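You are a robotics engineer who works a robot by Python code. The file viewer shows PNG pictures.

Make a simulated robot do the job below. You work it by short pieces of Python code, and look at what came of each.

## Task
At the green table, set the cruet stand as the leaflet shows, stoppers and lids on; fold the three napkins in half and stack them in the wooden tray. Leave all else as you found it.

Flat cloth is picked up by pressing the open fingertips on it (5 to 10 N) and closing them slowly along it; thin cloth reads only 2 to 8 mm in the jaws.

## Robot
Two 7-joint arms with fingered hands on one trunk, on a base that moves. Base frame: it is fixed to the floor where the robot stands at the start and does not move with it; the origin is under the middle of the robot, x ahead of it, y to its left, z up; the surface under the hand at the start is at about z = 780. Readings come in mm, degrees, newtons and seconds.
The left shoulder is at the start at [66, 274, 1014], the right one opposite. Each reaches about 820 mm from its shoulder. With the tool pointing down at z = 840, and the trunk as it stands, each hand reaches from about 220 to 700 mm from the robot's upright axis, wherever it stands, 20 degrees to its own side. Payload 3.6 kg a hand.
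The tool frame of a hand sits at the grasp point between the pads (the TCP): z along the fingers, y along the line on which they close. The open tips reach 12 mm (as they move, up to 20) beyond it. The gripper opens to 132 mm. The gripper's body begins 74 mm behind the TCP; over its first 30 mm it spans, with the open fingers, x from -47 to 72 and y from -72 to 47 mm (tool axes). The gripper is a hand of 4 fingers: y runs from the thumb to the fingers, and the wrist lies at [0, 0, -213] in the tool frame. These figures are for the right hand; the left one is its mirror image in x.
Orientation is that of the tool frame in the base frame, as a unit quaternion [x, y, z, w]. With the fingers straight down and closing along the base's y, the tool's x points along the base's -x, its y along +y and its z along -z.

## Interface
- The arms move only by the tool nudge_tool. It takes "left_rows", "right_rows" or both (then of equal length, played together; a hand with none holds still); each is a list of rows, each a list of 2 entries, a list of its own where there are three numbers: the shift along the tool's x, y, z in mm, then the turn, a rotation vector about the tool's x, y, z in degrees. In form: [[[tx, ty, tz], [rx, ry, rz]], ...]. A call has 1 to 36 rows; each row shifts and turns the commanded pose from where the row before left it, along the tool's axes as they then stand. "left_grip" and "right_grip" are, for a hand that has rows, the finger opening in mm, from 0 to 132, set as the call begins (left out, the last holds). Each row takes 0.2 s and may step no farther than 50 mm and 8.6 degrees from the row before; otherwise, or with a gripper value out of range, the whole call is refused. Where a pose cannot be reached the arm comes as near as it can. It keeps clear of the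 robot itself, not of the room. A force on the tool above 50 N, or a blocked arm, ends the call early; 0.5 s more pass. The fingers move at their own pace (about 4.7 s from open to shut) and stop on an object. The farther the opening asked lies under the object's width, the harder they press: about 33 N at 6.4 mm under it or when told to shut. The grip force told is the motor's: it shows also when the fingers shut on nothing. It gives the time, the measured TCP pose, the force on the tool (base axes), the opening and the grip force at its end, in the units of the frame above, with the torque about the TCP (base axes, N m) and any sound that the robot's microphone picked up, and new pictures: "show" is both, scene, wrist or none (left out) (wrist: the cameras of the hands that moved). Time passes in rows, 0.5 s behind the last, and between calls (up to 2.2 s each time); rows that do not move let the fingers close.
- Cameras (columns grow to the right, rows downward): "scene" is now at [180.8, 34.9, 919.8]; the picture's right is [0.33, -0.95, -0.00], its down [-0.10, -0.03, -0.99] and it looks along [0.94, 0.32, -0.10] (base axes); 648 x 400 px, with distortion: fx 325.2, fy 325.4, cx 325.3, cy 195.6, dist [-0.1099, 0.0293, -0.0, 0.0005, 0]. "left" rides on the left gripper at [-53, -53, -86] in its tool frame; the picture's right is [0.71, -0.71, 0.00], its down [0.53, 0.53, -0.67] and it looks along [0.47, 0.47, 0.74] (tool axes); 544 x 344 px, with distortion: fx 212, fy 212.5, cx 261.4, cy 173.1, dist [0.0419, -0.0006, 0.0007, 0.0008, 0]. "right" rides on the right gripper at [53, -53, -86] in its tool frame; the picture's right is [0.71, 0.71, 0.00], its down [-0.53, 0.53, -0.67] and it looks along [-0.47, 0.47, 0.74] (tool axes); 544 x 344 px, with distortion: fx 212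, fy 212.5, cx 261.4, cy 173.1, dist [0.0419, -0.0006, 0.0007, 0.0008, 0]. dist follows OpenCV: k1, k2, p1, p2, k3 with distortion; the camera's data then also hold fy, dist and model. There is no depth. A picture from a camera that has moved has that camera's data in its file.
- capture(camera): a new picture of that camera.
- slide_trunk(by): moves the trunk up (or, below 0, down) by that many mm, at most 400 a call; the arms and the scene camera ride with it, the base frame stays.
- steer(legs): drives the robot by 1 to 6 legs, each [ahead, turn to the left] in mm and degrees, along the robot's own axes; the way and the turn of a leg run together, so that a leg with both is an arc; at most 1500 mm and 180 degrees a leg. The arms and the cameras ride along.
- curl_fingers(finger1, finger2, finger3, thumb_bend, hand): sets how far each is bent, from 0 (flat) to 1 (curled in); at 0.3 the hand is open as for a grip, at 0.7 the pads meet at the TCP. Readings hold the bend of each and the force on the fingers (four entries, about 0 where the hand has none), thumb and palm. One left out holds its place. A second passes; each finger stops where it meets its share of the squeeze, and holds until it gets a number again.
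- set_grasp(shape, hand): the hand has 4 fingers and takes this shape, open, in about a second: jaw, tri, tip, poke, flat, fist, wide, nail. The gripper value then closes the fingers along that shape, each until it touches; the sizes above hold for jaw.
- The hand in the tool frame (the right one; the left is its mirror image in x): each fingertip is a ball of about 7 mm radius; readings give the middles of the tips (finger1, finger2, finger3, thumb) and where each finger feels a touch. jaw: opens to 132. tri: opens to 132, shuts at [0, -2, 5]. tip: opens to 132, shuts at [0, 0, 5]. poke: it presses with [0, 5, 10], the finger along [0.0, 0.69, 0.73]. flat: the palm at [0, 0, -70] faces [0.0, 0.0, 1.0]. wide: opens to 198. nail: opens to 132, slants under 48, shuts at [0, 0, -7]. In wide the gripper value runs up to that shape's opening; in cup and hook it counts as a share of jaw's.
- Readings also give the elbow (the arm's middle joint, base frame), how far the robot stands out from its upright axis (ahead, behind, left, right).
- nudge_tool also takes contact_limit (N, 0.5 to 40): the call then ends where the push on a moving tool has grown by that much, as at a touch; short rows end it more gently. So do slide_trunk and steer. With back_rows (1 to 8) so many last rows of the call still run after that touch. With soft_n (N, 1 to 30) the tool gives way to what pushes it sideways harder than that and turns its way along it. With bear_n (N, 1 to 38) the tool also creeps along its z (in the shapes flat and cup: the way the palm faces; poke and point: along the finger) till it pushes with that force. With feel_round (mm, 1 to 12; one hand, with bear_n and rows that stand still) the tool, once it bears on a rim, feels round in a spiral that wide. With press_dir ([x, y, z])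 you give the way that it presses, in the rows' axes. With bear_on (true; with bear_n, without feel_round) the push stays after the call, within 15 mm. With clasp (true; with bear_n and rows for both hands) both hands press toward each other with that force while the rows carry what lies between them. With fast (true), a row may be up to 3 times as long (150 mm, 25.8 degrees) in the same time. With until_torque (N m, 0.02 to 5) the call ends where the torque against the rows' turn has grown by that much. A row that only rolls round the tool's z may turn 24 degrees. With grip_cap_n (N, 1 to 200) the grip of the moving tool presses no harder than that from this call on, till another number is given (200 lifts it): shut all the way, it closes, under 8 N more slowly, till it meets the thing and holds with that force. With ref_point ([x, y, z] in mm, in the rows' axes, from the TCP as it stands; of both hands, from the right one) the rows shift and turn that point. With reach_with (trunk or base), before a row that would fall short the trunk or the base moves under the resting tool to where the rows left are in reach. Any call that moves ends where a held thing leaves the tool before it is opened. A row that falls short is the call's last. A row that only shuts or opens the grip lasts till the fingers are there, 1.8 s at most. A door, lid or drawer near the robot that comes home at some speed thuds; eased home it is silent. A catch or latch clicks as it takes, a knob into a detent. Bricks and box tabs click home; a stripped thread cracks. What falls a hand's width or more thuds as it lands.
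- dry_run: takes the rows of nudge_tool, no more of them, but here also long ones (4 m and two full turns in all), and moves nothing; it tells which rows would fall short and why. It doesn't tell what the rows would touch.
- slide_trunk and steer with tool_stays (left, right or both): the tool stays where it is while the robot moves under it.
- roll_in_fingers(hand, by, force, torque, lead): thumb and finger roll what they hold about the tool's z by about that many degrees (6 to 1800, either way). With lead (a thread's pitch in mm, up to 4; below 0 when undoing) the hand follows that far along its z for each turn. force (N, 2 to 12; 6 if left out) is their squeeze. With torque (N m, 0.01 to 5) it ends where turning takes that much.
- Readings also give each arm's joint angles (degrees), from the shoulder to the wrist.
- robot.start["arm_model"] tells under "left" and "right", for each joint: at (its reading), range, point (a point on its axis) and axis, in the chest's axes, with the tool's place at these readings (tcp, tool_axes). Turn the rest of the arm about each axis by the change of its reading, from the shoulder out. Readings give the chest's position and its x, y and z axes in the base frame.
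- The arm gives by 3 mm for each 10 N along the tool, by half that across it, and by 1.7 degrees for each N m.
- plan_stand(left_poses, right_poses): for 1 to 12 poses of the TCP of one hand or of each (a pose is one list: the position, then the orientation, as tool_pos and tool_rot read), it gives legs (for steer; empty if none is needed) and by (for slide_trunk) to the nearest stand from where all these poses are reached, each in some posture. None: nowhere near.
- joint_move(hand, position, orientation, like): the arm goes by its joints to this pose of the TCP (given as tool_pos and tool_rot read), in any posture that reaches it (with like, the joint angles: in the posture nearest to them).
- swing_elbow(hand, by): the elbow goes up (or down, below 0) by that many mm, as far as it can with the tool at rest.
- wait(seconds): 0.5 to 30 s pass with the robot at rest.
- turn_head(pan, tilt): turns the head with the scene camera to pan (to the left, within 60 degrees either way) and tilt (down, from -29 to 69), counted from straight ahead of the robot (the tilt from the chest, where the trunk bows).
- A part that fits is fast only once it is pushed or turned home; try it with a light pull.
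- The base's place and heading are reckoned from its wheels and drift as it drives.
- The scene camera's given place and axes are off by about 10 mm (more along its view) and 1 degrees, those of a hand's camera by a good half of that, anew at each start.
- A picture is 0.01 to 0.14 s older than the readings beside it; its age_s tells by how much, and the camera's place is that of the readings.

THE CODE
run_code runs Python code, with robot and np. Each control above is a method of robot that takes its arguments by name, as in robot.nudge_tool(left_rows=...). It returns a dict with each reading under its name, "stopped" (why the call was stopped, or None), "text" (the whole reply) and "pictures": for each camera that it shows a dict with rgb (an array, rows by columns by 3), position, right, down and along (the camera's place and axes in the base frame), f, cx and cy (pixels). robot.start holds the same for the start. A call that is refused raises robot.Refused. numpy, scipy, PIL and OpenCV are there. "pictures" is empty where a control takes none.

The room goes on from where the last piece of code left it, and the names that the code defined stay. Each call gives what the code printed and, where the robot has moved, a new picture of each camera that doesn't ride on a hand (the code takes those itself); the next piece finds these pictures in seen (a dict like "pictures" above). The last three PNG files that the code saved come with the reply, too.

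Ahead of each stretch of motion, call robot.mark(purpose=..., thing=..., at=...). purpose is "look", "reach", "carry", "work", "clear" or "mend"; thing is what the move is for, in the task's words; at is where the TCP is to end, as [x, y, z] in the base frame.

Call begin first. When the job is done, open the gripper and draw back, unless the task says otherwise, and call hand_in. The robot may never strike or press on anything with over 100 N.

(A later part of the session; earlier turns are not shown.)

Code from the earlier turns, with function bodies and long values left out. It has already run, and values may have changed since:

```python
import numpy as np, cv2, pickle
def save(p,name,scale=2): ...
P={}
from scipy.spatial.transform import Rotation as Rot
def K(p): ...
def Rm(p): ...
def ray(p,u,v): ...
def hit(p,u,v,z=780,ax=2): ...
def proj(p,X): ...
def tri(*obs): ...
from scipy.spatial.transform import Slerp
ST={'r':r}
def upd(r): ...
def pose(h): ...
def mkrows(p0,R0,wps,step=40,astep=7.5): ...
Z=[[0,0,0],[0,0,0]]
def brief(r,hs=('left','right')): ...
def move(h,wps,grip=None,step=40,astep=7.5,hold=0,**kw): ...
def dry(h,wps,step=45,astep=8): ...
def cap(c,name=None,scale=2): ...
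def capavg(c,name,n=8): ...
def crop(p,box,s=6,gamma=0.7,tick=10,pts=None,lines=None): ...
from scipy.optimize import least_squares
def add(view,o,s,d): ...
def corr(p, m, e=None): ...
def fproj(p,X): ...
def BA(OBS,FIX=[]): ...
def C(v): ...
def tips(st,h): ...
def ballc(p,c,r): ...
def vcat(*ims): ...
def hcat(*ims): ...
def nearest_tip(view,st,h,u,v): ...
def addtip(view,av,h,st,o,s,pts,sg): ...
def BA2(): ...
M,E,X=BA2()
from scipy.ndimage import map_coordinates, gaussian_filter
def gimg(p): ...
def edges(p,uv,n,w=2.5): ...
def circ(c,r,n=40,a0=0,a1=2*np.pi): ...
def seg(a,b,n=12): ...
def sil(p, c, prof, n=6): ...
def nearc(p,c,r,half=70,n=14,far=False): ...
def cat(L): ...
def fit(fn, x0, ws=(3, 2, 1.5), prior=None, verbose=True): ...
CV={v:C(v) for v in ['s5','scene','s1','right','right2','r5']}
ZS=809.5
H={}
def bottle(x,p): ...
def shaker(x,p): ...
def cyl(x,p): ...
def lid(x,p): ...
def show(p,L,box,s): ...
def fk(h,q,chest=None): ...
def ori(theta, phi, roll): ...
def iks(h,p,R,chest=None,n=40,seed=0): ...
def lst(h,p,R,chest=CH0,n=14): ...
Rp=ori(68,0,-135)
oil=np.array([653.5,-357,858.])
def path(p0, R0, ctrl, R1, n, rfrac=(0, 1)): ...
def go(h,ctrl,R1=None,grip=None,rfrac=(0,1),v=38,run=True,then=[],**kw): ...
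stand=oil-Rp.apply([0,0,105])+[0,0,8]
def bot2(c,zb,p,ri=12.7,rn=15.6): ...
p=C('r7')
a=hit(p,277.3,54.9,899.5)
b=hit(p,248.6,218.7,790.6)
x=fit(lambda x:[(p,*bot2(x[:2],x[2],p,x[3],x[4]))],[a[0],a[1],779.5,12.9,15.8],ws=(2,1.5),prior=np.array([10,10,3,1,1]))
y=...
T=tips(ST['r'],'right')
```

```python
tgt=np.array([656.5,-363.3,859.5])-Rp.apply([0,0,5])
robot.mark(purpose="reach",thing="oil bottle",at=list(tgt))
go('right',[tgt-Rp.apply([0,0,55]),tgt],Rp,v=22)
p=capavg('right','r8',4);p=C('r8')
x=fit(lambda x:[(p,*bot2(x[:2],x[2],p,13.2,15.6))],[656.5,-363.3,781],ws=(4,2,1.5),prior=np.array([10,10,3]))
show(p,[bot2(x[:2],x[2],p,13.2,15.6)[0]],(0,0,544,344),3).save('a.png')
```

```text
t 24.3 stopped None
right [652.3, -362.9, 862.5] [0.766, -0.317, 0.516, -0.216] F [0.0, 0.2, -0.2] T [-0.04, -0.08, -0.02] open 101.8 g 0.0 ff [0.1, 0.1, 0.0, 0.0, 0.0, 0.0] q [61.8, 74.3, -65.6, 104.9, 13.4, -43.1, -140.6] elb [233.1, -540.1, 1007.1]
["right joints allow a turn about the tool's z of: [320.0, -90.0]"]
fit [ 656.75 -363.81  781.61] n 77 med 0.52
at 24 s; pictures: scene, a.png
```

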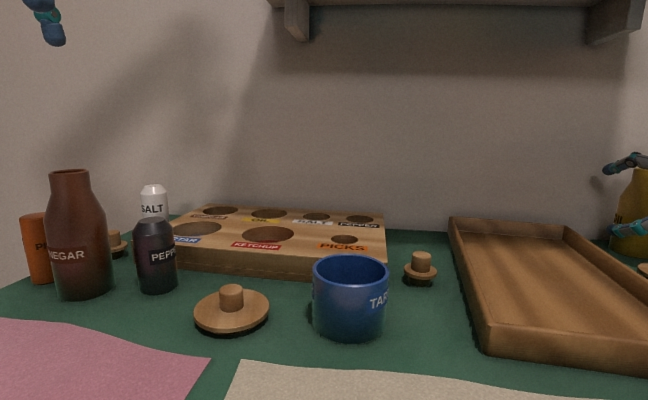

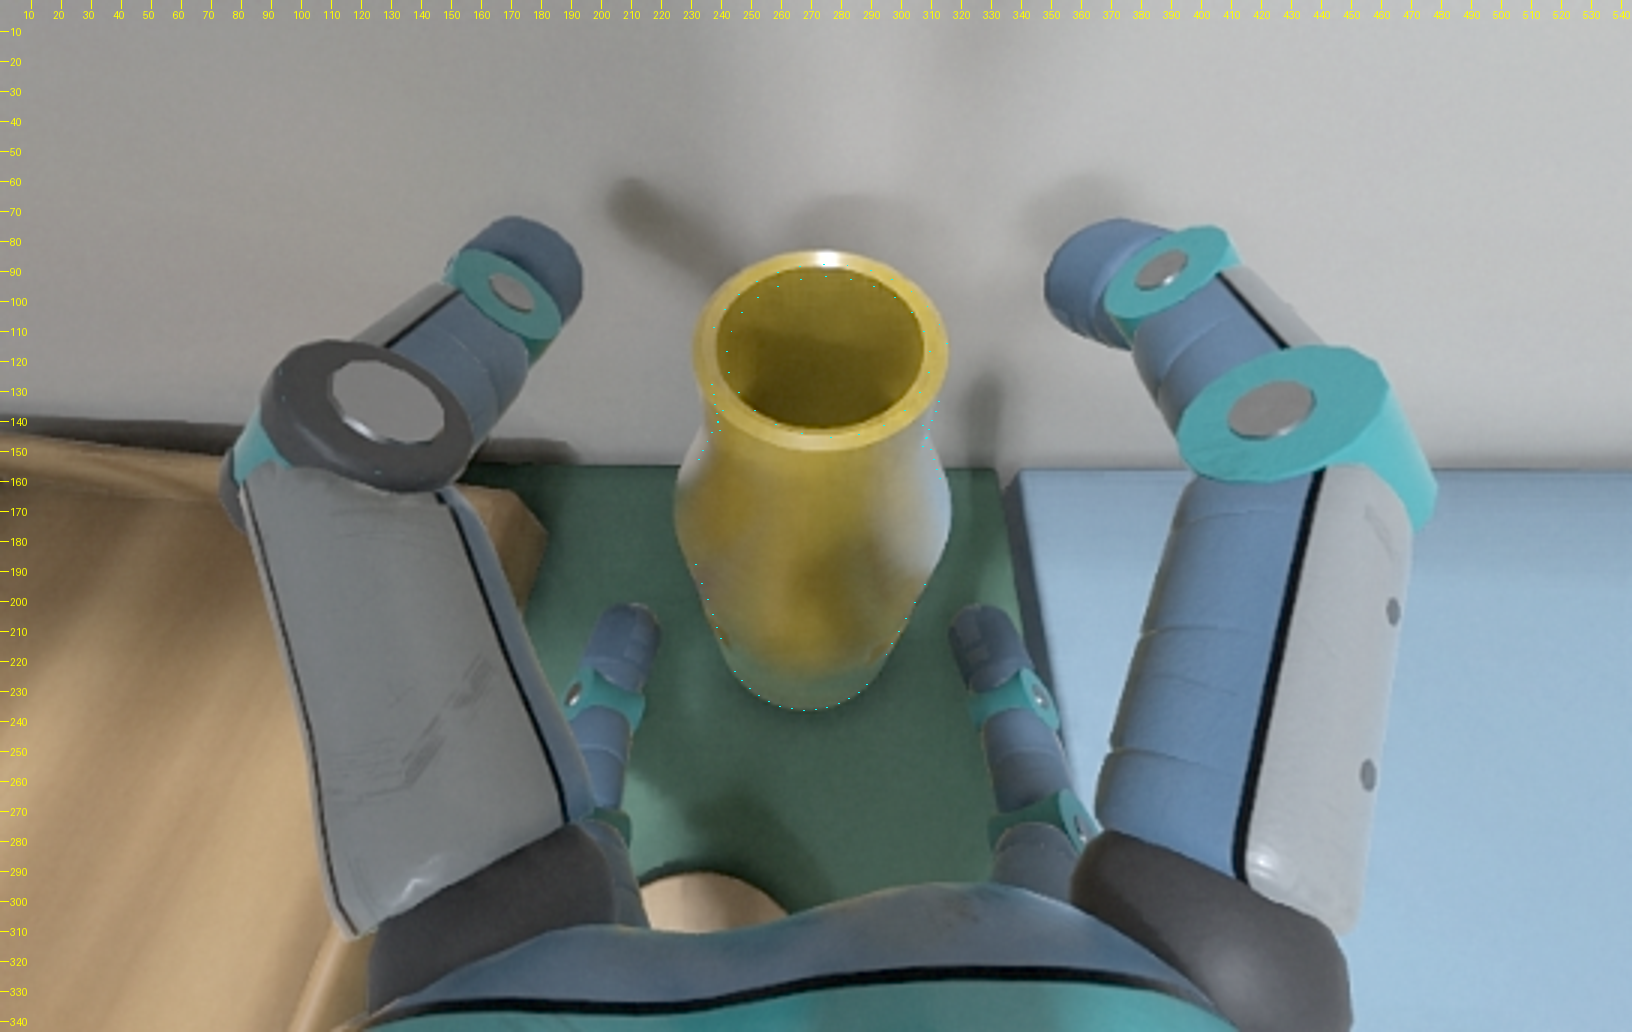

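```python
def fitring(p,c,z,ri=13.3,ro=16,ws=(4,2,1.5)):
    return fit(lambda x:[(p,*circ(x[:3],ri,30)),(p,*nearc(p,x[:3],ro,90,20,far=True))],[*c,z],ws=ws)
a=hit(p,273,116,903);m8=fitring(p,a[:2],903);
def grip(h,g,n=1,**kw):
    r=upd(robot.nudge_tool(**{h+'_rows':[Z]*n,h+'_grip':g},**kw));brief(r,[h]);print(r[h+'_fingertips'],r[h+'_bend']);return r
r=grip('right',0,n=6,grip_cap_n=12)
p=capavg('right','r9',4);save(p,'a.png',3)
```

```text
fit [ 656.82 -362.52  903.46] n 50 med 0.19
t 28.0 stopped None
right [651.8, -363.0, 863.1] [0.766, -0.317, 0.516, -0.216] F [0.5, 0.0, 2.3] T [-0.06, -0.01, -0.01] open 54.1 g 12.5 ff [10.6, 8.8, 9.3, 0.1, 9.7, 0.1] q [62.0, 74.3, -65.6, 105.0, 13.6, -43.2, -140.7] elb [233.1, -540.1, 1007.1]
["right joints allow a turn about the tool's z of: [320.0, -90.0]"]
[[30.8, -0.7, 5.3], [0.3, 40.6, 5.5], [-39.0, -0.4, 4.8], [0.1, -29.5, 4.7]] [0.56, 0.5, 0.5, 0.55]
at 28 s; pictures: scene, a.png
```

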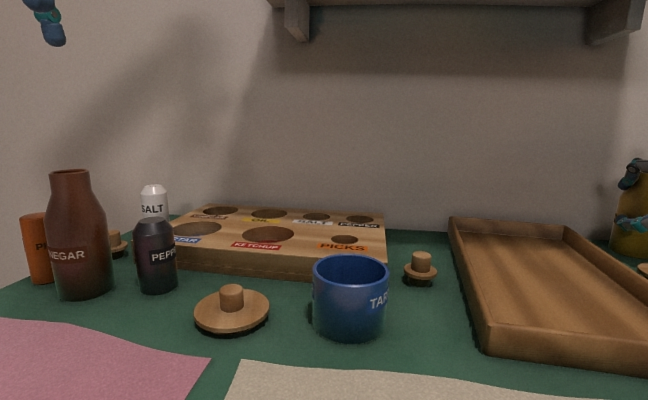

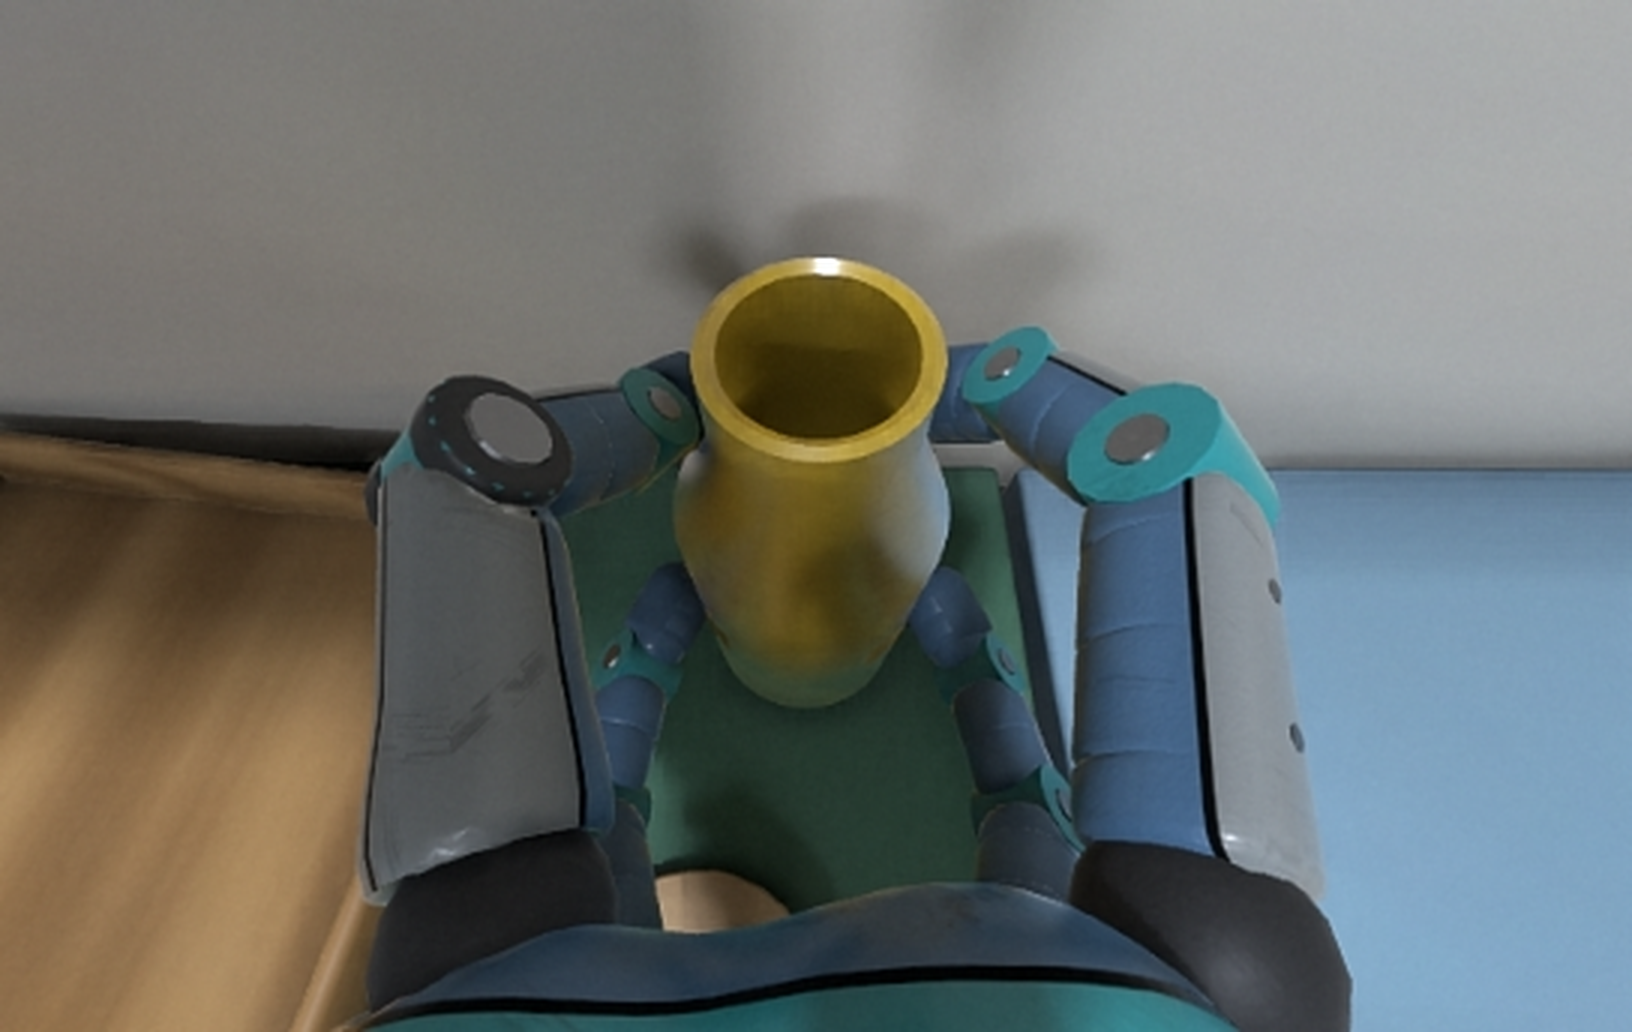

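```python
def spline(p0,pts,n=200):
    from scipy.interpolate import PchipInterpolator
    Q=np.array([p0]+list(pts),float);s=np.r_[0,np.cumsum(np.linalg.norm(np.diff(Q,axis=0),axis=1)**.75)]
    return PchipInterpolator(s,Q)(np.linspace(0,s[-1],n))
def plan(p0,R0,pts,R1,rfrac=(0,1),v=38,va=7.,v0=10,v1=10,acc=9):
    # smooth curve through the points, speed ramps up and down
    Q=spline(p0,pts,400);s=np.r_[0,np.cumsum(np.linalg.norm(np.diff(Q,axis=0),axis=1))];L=s[-1]
    ang=np.degrees((R0.inv()*R1).magnitude())
    vr=va*(rfrac[1]-rfrac[0])*L/max(ang,1e-3)
    S=[0]
    while S[-1]<L:
        x=S[-1];vv=min(v,np.sqrt(v0**2+2*acc*x),np.sqrt(v1**2+1.4*acc*(L-x)))
        if rfrac[0]*L-vv<x<rfrac[1]*L:vv=min(vv,vr)
        S.append(x+vv)
    S=np.array(S[1:])*L/S[-1];sl=Slerp([0,1],Rot.concatenate([R0,R1]))
    return [(np.array([np.interp(x,s,Q[:,k]) for k in range(3)]),sl(np.clip((x/L-rfrac[0])/(rfrac[1]-rfrac[0]),0,1)),50) for x in S]
def fly(h,pts,R1=None,grip=None,rfrac=(0,1),v=40,v0=10,v1=10,run=True,then=[],**kw):
    p0,R0=pose(h);R1=R0 if R1 is None else R1
    W=plan(p0,R0,pts,R1,rfrac,v,v0=v0,v1=v1)+list(then)
    if not run:
        print(len(W),robot.dry_run(**{h+'_rows':mkrows(p0,R0,W,50,8.55)})['text']);return W
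    return move(h,W,grip=grip,astep=8.55,**kw)
Rq=ori(68,33,-135)
over=np.array([651.9,171.6,905])-np.r_[Rq.apply([0,0,5])[:2],0]+[0,-3,0]
pts=[[648,-362,900],[615,-250,918],[610,50,915],over]
W=fly('right',pts,Rq,rfrac=(.1,.95),run=False)
print(np.array([w[0] for w in W]).round(0))
robot.mark(purpose="carry",thing="oil bottle",at=list(over-[0,0,33]))
fly('right',pts,Rq,rfrac=(.1,.95))
p=capavg('right','r10',5);save(p,'a.png',3);p=capavg('scene','s10',5);save(p,'b.png',3)
```

```text
18 every row is in reach
right fingertips at the last pose, as now bent (base frame): [[671.0, 155.0, 920.0], [659.0, 139.0, 874.0], [629.0, 186.0, 874.0], [648.0, 191.0, 919.0]]
[[ 651. -363.  873.]
 [ 650. -363.  890.]
 [ 642. -353.  907.]
 [ 631. -324.  913.]
 [ 620. -286.  917.]
 [ 615. -247.  918.]
 [ 614. -207.  918.]
 [ 612. -167.  918.]
 [ 612. -128.  917.]
 [ 611.  -88.  917.]
 [ 611.  -48.  917.]
 [ 610.   -9.  916.]
 [ 610.   31.  915.]
 [ 611.   70.  914.]
 [ 620.  106.  912.]
 [ 632.  133.  909.]
 [ 641.  153.  907.]
 [ 648.  166.  905.]]
t 32.1 stopped None
right [649.4, 166.2, 901.7] [0.825, -0.085, 0.435, -0.35] F [-0.1, 0.0, -1.7] T [0.02, -0.09, 0.0] open 54.1 g 12.8 ff [10.7, 9.3, 10.1, 0.0, 9.8, 0.0] q [92.8, 9.9, -75.6, 63.9, 25.1, -41.8, -154.7] elb [366.1, -204.9, 1007.1]
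["right joints allow a turn about the tool's z of: [120.0, -50.0]"]
at 32 s; pictures: scene, a.png, b.png
```

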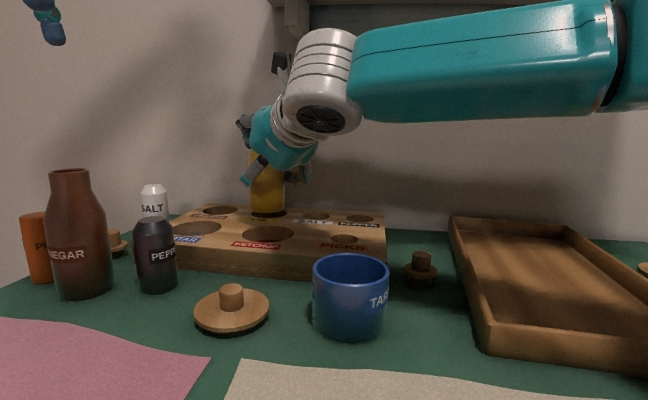

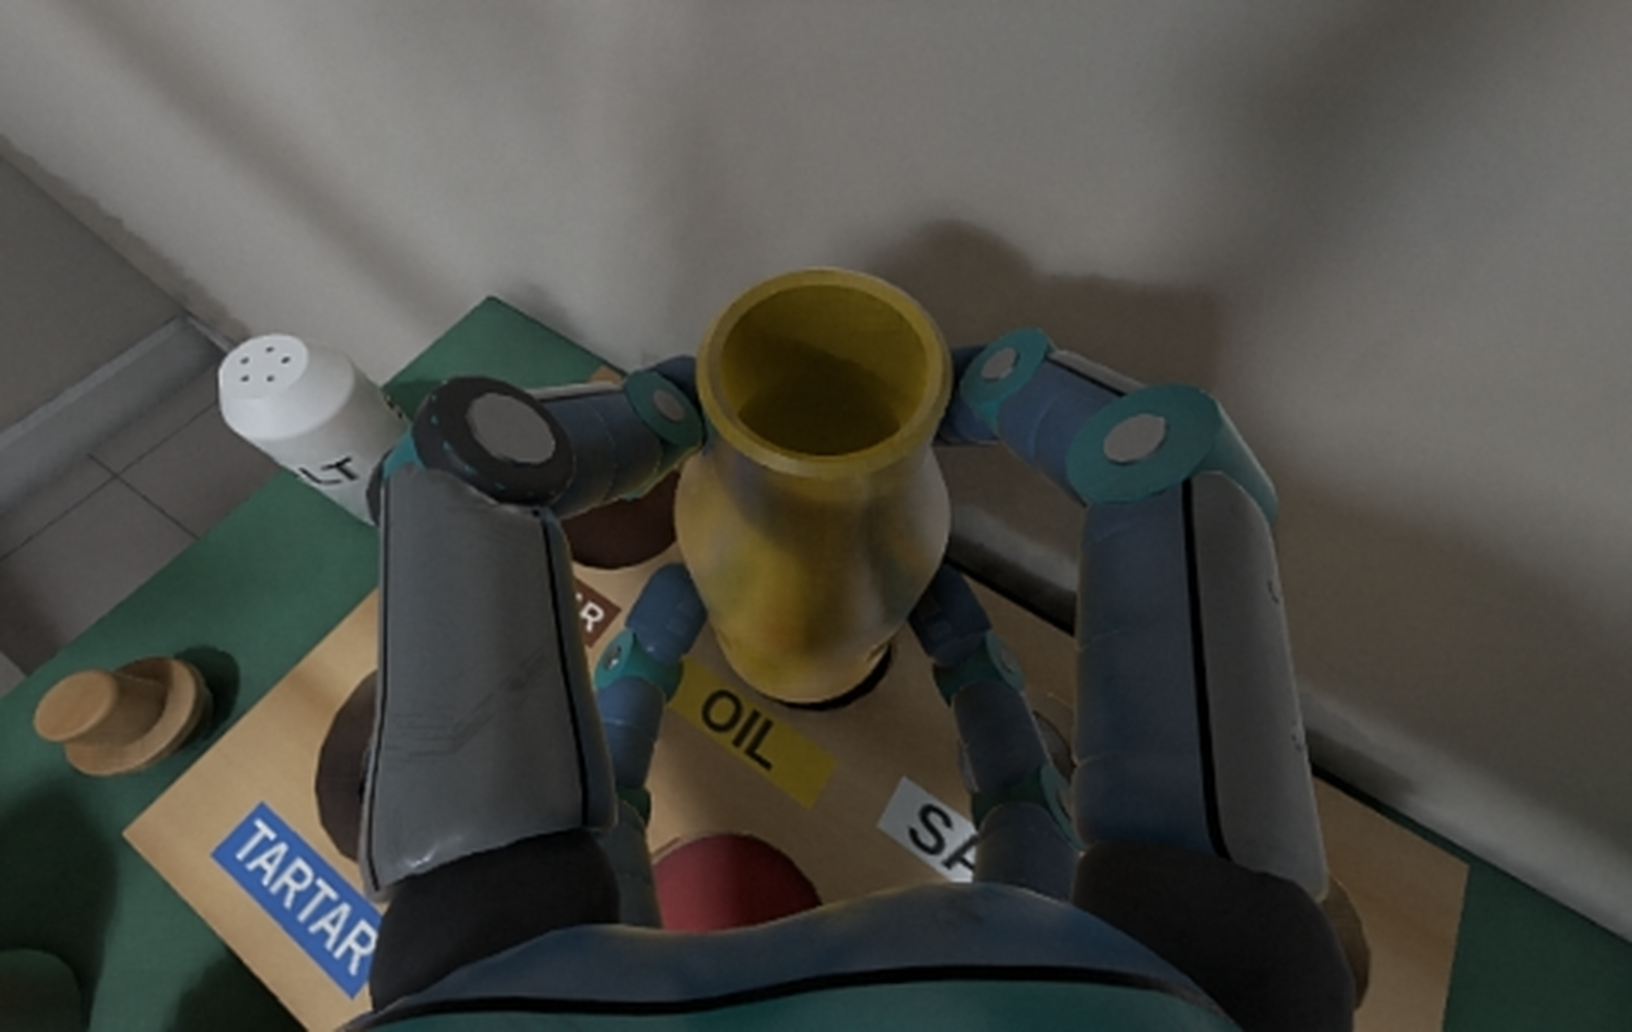

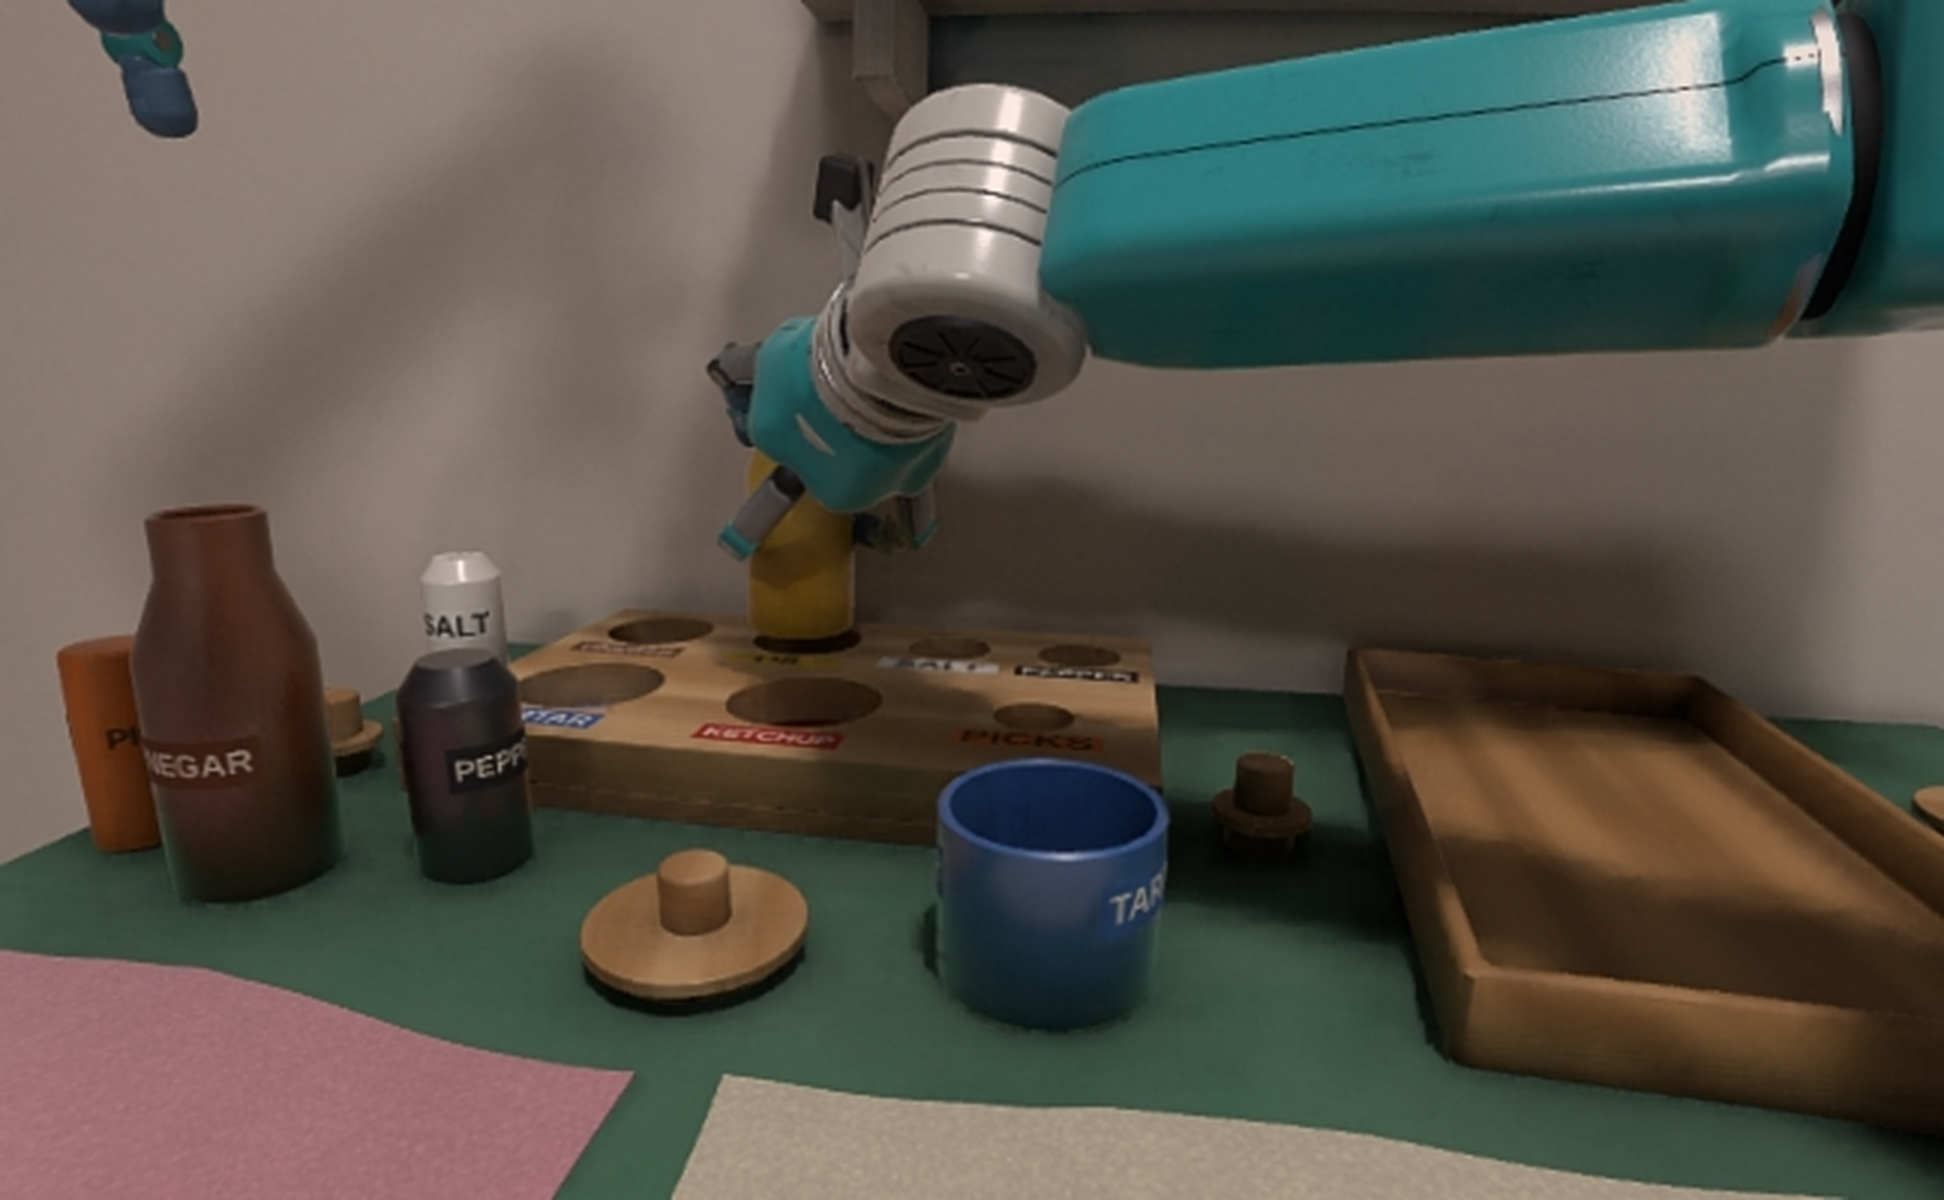

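```python
def rect(c,hx,hy,yaw,z,n=(3,8)):
    Rz=Rot.from_euler('z',yaw,degrees=True);q=Rz.apply([[hx,hy,0],[hx,-hy,0],[-hx,-hy,0],[-hx,hy,0]])+[c[0],c[1],z]
    return cat([seg(q[i],q[(i+1)%4],n[(i+1)%2]) for i in range(4)])
vs=['s5','right','right2']
SR=fit(lambda x:[(CV[v],*rect(x[:2],x[2],x[3],x[4],ZS,(14,20))) for v in ['s5','right2','right']],[596.2,146.9,94.5,146.8,-.3])
LB={}
for k,(U,V) in dict(V=(897,287),O=(1175,287),S=(1441,271),P=(1675,272),T=(825,523),K=(1208,523),I=(1601,483)).items():
    c=hit(CV['s5'],(U+.5)/6-.5+30,(V+.5)/6-.5+30,ZS);print(k,end=' ')
    LB[k]=fit(lambda x:[(CV[v],*rect(x[:2],x[2],x[3],SR[4],ZS)) for v in ['s5','right2']],[c[0],c[1],7,28],ws=(2,1.5))
def standmodel(skip=()):
    L=[rect(SR[:2],SR[2],SR[3],SR[4],ZS,(24,36))]+[rect(v[:2],v[2],v[3],SR[4],ZS,(4,10)) for k,v in LB.items() if k not in skip]+[circ([*h[:2],ZS],h[2],32) for k,h in H.items() if k not in skip]
    return cat(L)
def polymask(p,polys,s=1):
    m=np.zeros(p['rgb'].shape[:2],np.uint8)
    for q in polys:cv2.fillPoly(m,[np.round(np.array(q)/s).astype(np.int32)],1)
    return m>0
def woodmask(p):
    a=gaussian_filter(p['rgb'].astype(float),(.7,.7,0));return a
def locate(name,mask=None,extra=None,ws=(5,3,2,1.5),sig=None,e0=None,skip=()):
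    p0=corr(P[name],M[P[name]['cam']]);gimg(p0)
    if mask is not None:p0['mask']=mask
    Xs,Ts=standmodel(skip)
    if extra is not None:Xs,Ts=cat([(Xs,Ts),extra])
    c=(Xs-p0['position'])@p0['along'];uv=fproj(p0,Xs);Hh,Ww=p0['rgb'].shape[:2]
    k=(c>30)&(uv[:,0]>0)&(uv[:,0]<Ww)&(uv[:,1]>0)&(uv[:,1]<Hh);Xs,Ts=Xs[k],Ts[k]
    if sig is None:sig=np.array([.7,.7,.7,.15,.15,.15]) if P[name]['cam']=='scene' else np.array([4,4,4,.4,.4,.4])
    e=fit(lambda e:[(corr(p0,np.zeros(6),e),Xs,Ts)],np.zeros(6) if e0 is None else e0,ws=ws,prior=sig)
    E[name]=e;q=corr(p0,np.zeros(6),e);q['model_pts']=Xs;return q
def pnp(name,pairs,s=1):
    p0=corr(P[name],M[P[name]['cam']])
    f=lambda e:np.r_[np.concatenate([(fproj(corr(p0,np.zeros(6),e),Xw)[0]-((np.array(uv)+.5)/s-.5))/.6 for Xw,uv in pairs]),e/np.array([4,4,4,.4,.4,.4])]
    r=least_squares(f,np.zeros(6));print('pnp',r.x,r.fun[:-6]);return r.x
def corner(c,hx,hy,sx,sy,z=ZS): return Rot.from_euler('z',SR[4],degrees=True).apply([sx*hx,sy*hy,0])+[c[0],c[1],z]
SC=lambda sx,sy:corner(SR[:2],SR[2],SR[3],sx,sy)
LC=lambda k,sx,sy:corner(LB[k][:2],LB[k][2],LB[k][3],sx,sy)
e0=pnp('r10',[(X['TFL'],(489,296)),(SC(-1,1),(122,833)),(SC(1,-1),(1469,866)),(LC('T',1,1),(262,802)),(LC('T',-1,1),(211,854)),(LC('O',1,-1),(837,762)),(LC('O',-1,-1),(811,808)),(LC('S',1,1),(904,777))],3)
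mk=polymask(P['r10'],[[(350,1032),(355,470),(430,370),(690,340),(720,250),(940,250),(960,330),(1290,380),(1335,900),(1360,1032)]],3)&~polymask(P['r10'],[[(680,680),(760,705),(830,705),(900,640),(965,800),(965,870),(700,925),(668,925),(660,790)]],3)
hr=locate('r10',mk,e0=e0,ws=(2,1.5))
mk=polymask(P['s10'],[[(740,400),(865,400),(865,640),(740,640)],[(390,540),(525,540),(540,890),(390,890)],[(930,750),(1175,750),(1175,1030),(930,1030)]],3)
hs=locate('s10',mk,ws=(2,1.5))
vcat(show(hr,[hr['model_pts']],(0,70,544,344),3),show(hs,[hs['model_pts']],(120,140,420,290),5)).save('a.png')
```

```text
fit [596.5  146.69  95.27 147.08  -0.32] n 187 med 0.12
V fit [614.47 251.9    8.13  28.31] n 40 med 0.16
O fit [614.61 171.95   6.96  27.91] n 40 med 0.18
S fit [623.51  98.79   8.27  28.07] n 43 med 0.22
P fit [620.8   34.88   7.77  27.96] n 38 med 0.13
T fit [519.13 242.34   7.29  27.83] n 40 med 0.16
K fit [518.24 144.36   6.87  28.05] n 43 med 0.18
I fit [534.77  47.87   5.59  25.82] n 40 med 0.22
pnp [-3.15  2.57 -2.29  0.55  0.5   0.73] [-0.19  0.35 -1.17  1.43 -0.85  2.87  0.62  0.39  0.91  0.37 -0.43  0.41 -0.85 -0.11  1.94 -5.96]
fit [-3.91  2.69 -3.31  0.5   0.49  0.5 ] n 106 med 0.26
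fit [ 0.05  0.51 -0.93 -0.03 -0.1  -0.05] n 444 med 0.16
at 32 s; pictures: a.png
```

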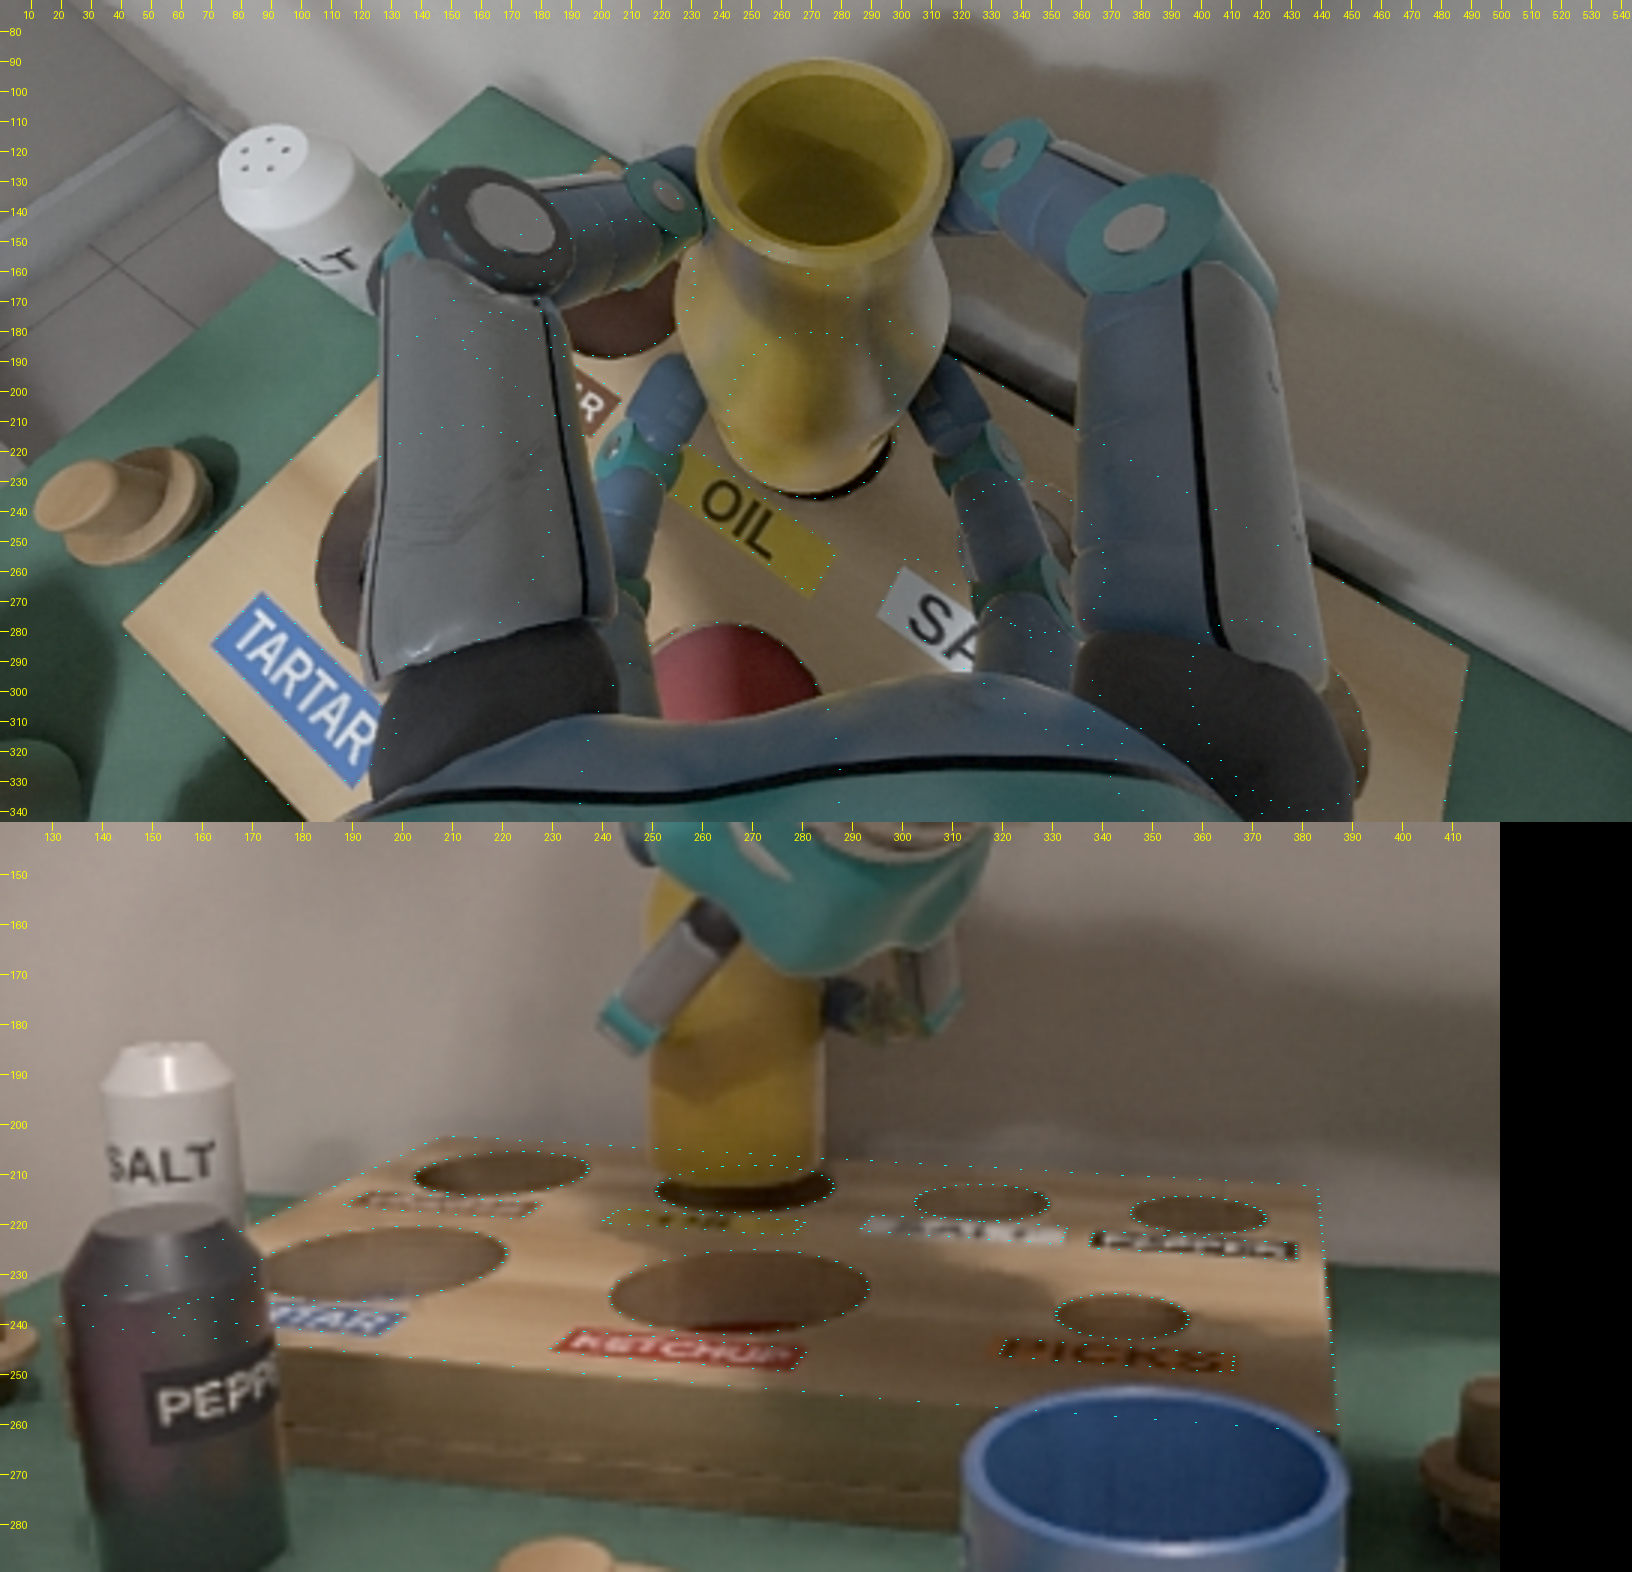

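```python
for k,hk,rr in(('V','hV',26.5),('O','hO',26.5),('S','hS',19.5),('P','hP',19.5),('T','hT',31.5),('K','hK',31.5),('I','hI',15.5)):
    LB[k]=np.array([H[hk][0]-rr-11,H[hk][1]+.2,7,28])
def objcam(p,x):
    # camera as seen in the frame of a body with foot x[:3], tilt x[3:5] (deg, about base x,y)
    Ro=Rot.from_rotvec(np.radians([x[3],x[4],0])).inv();q={k:v for k,v in p.items() if k!='mask'}
    q['position']=Ro.apply(p['position']-x[:3])
    for k in('right','down','along'):q[k]=Ro.apply(p[k])
    return q
for q in(hr,hs):gimg(q)
O0=np.zeros(2)
def f(x):
    a,b=objcam(hr,x),objcam(hs,x)
    return [(a,*cat([nearc(a,[0,0,0],25,70,24),circ([0,0,122],13.3,30),nearc(a,[0,0,122],16,90,20,far=True)])),(b,*cat(sil(b,O0,[(3,25,34,25)],12)+[nearc(b,[0,0,0],25,60,16)]))]
x0=np.r_[hit(hr,268.5,205,817),0,-2]
print(x0,hit(hr,274.3,122.5,939))
x=fit(f,x0,ws=(4,3,2,1.5),prior=np.array([5,5,5,3,3]))
F=f(x);hcat(show(F[0][0],[F[0][1]],(200,70,350,250),5),show(F[1][0],[F[1][1]],(230,140,310,230),10)).save('a.png')
print('hole',H['hO'],pose('right')[0])
```

```text
[649.87 172.91 817.     0.    -2.  ] [644.6  170.14 939.  ]
fit [649.15 173.06 817.99   0.59  -2.24] n 97 med 0.18
hole [651.89 171.65  26.67] [649.4 166.2 901.7]
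at 32 s; pictures: a.png
```

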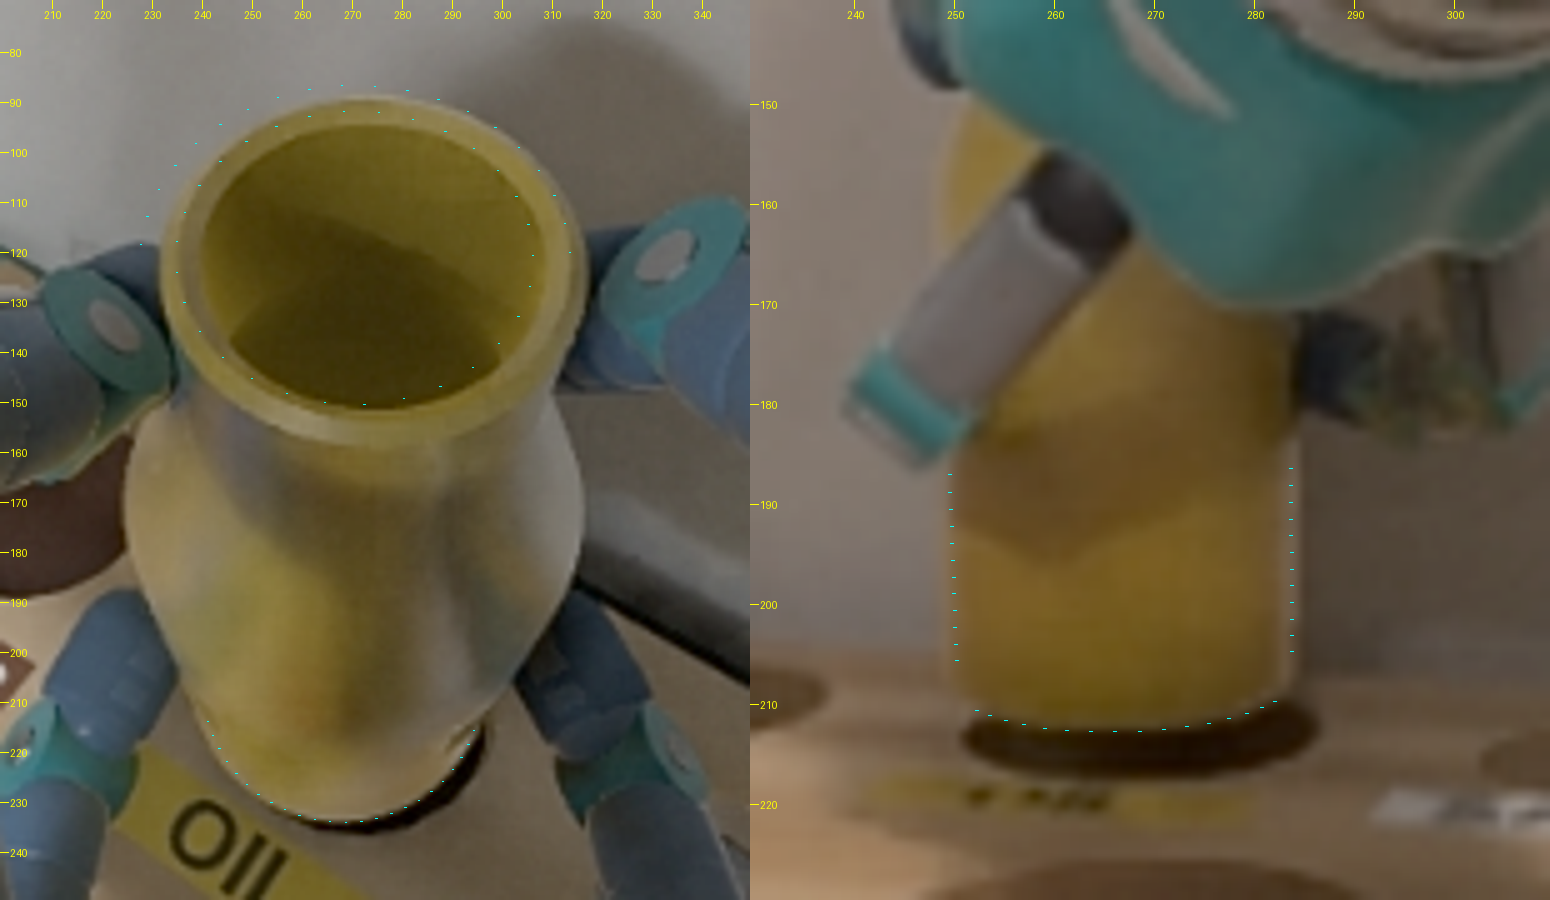

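```python
def about(h,pivot,rv,shift):
    p0,R0=pose(h);Rr=Rot.from_rotvec(np.radians(rv));return np.array(pivot)+Rr.apply(p0-np.array(pivot))+np.array(shift),Rr*R0
foot=np.array([649.2,173.1,818])-E['r10'][:3]
p1,R1=about('right',foot,[-1.4,2.2,0],[2.6,-1.5,-2])
robot.mark(purpose="carry",thing="oil bottle",at=list(p1-[0,0,28]))
r=move('right',[(p1,R1,3),(p1-[0,0,32],R1,4)],contact_limit=4)
p=capavg('right','r11',3);q=capavg('scene','s11',3);hcat(crop(p,(170,60,380,300),4),crop(q,(190,110,350,260),6)).save('a.png')
```

```text
t 33.9 stopped stopped in row 7 (right hand): the force on the tool changed by as much as was asked; the commanded pose now lies on the row's line, as far along as the tool got
right [654.9, 166.4, 888.7] [0.838, -0.087, 0.42, -0.338] F [0.0, -0.5, -1.1] T [-0.04, -0.04, 0.01] open 54.0 g 11.7 ff [10.6, 9.7, 9.9, 0.0, 10.1, 0.1] q [95.5, 8.9, -80.4, 60.1, 31.2, -39.1, -154.6] elb [364.9, -196.1, 1017.9]
["right joints allow a turn about the tool's z of: [130.0, -40.0]", "stopped in row 7 (right hand): the force on the tool changed by as much as was asked; the commanded pose now lies on the row's line, as far along as the tool got"]
at 34 s; pictures: scene, a.png
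```

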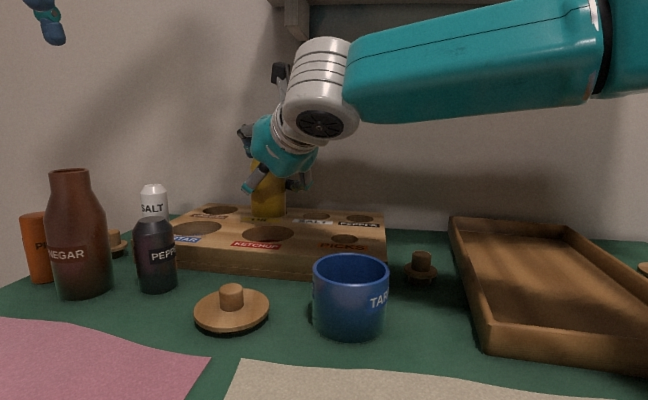

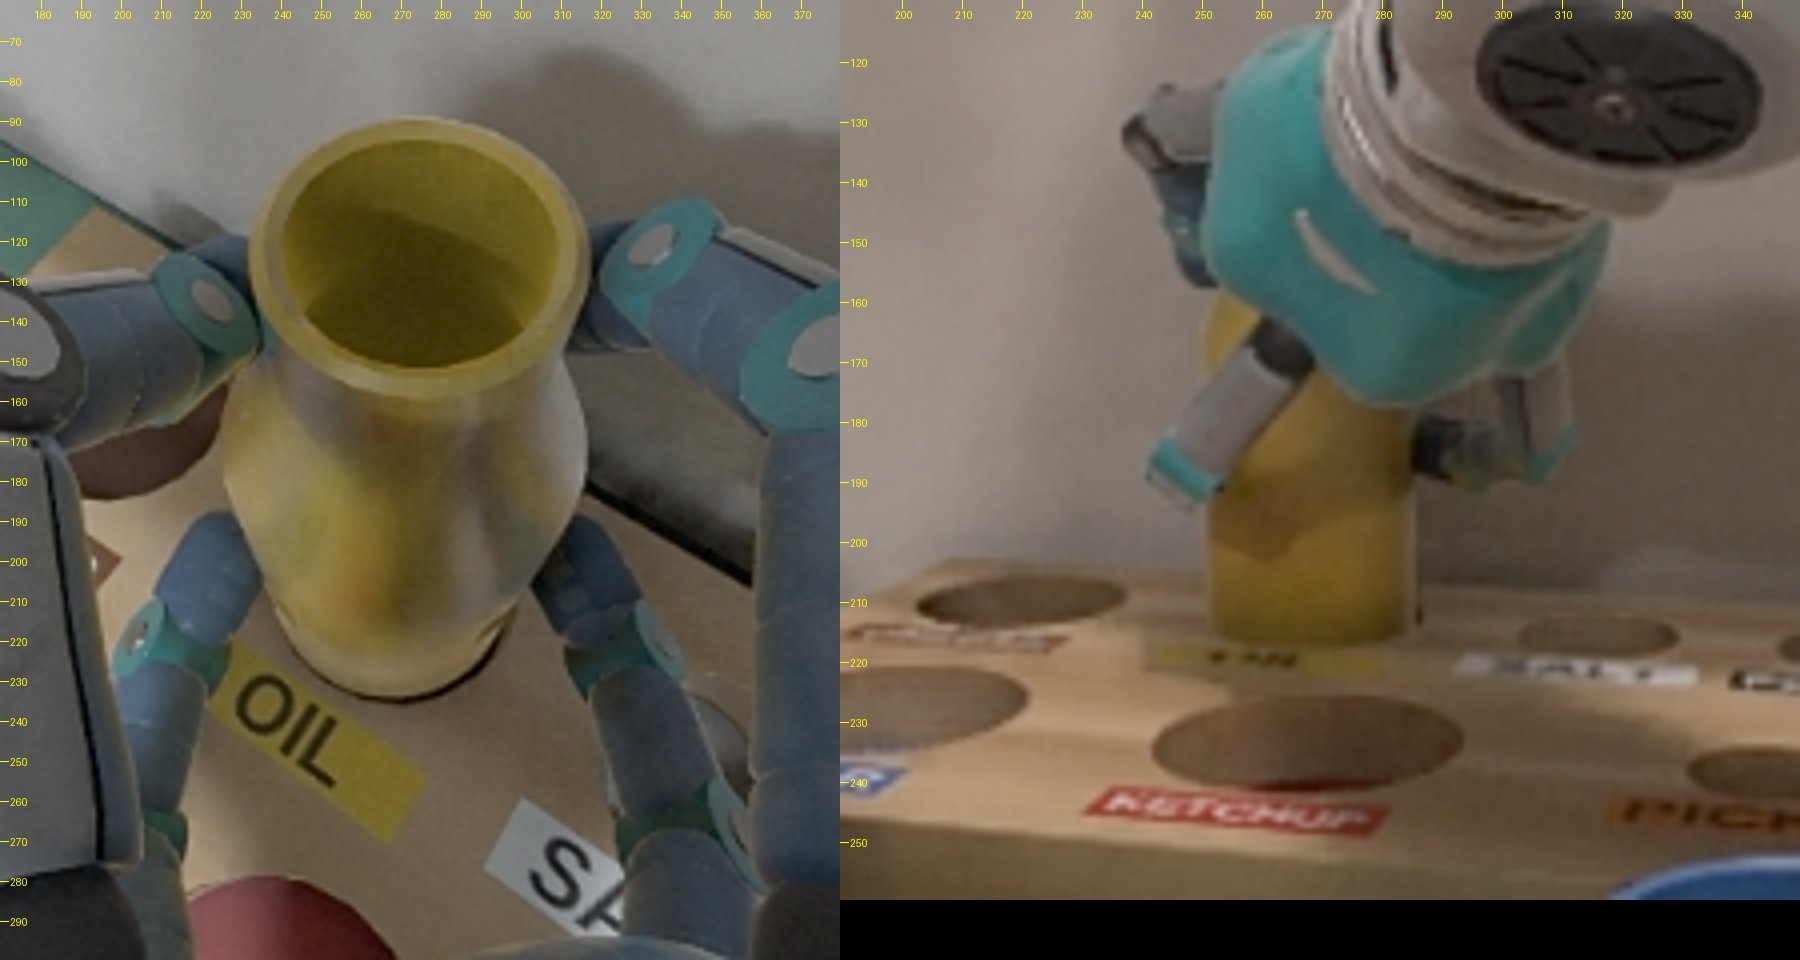

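```python
p0,R0=pose('right')
r=move('right',[(p0+[-.8,-.6,-2],R0,3),(p0+[-.8,-.6,-21],R0,3)],contact_limit=5)
p=capavg('right','r11',3);q=capavg('scene','s11',3);hcat(crop(p,(170,60,380,300),4),crop(q,(190,110,350,260),6)).save('a.png')
```

```text
t 36.1 stopped stopped in row 8 (right hand): the force on the tool changed by as much as was asked; the commanded pose now lies on the row's line, as far along as the tool got
right [653.5, 165.7, 874.5] [0.837, -0.087, 0.421, -0.338] F [-0.3, 0.5, 0.5] T [-0.08, -0.07, -0.08] open 54.1 g 12.0 ff [10.8, 9.7, 10.3, 0.1, 9.5, 0.0] q [94.0, 8.4, -81.0, 59.9, 28.8, -38.7, -153.1] elb [364.0, -196.0, 1009.2]
["right joints allow a turn about the tool's z of: [120.0, -50.0]", "stopped in row 8 (right hand): the force on the tool changed by as much as was asked; the commanded pose now lies on the row's line, as far along as the tool got"]
at 36 s; pictures: scene, a.png
```

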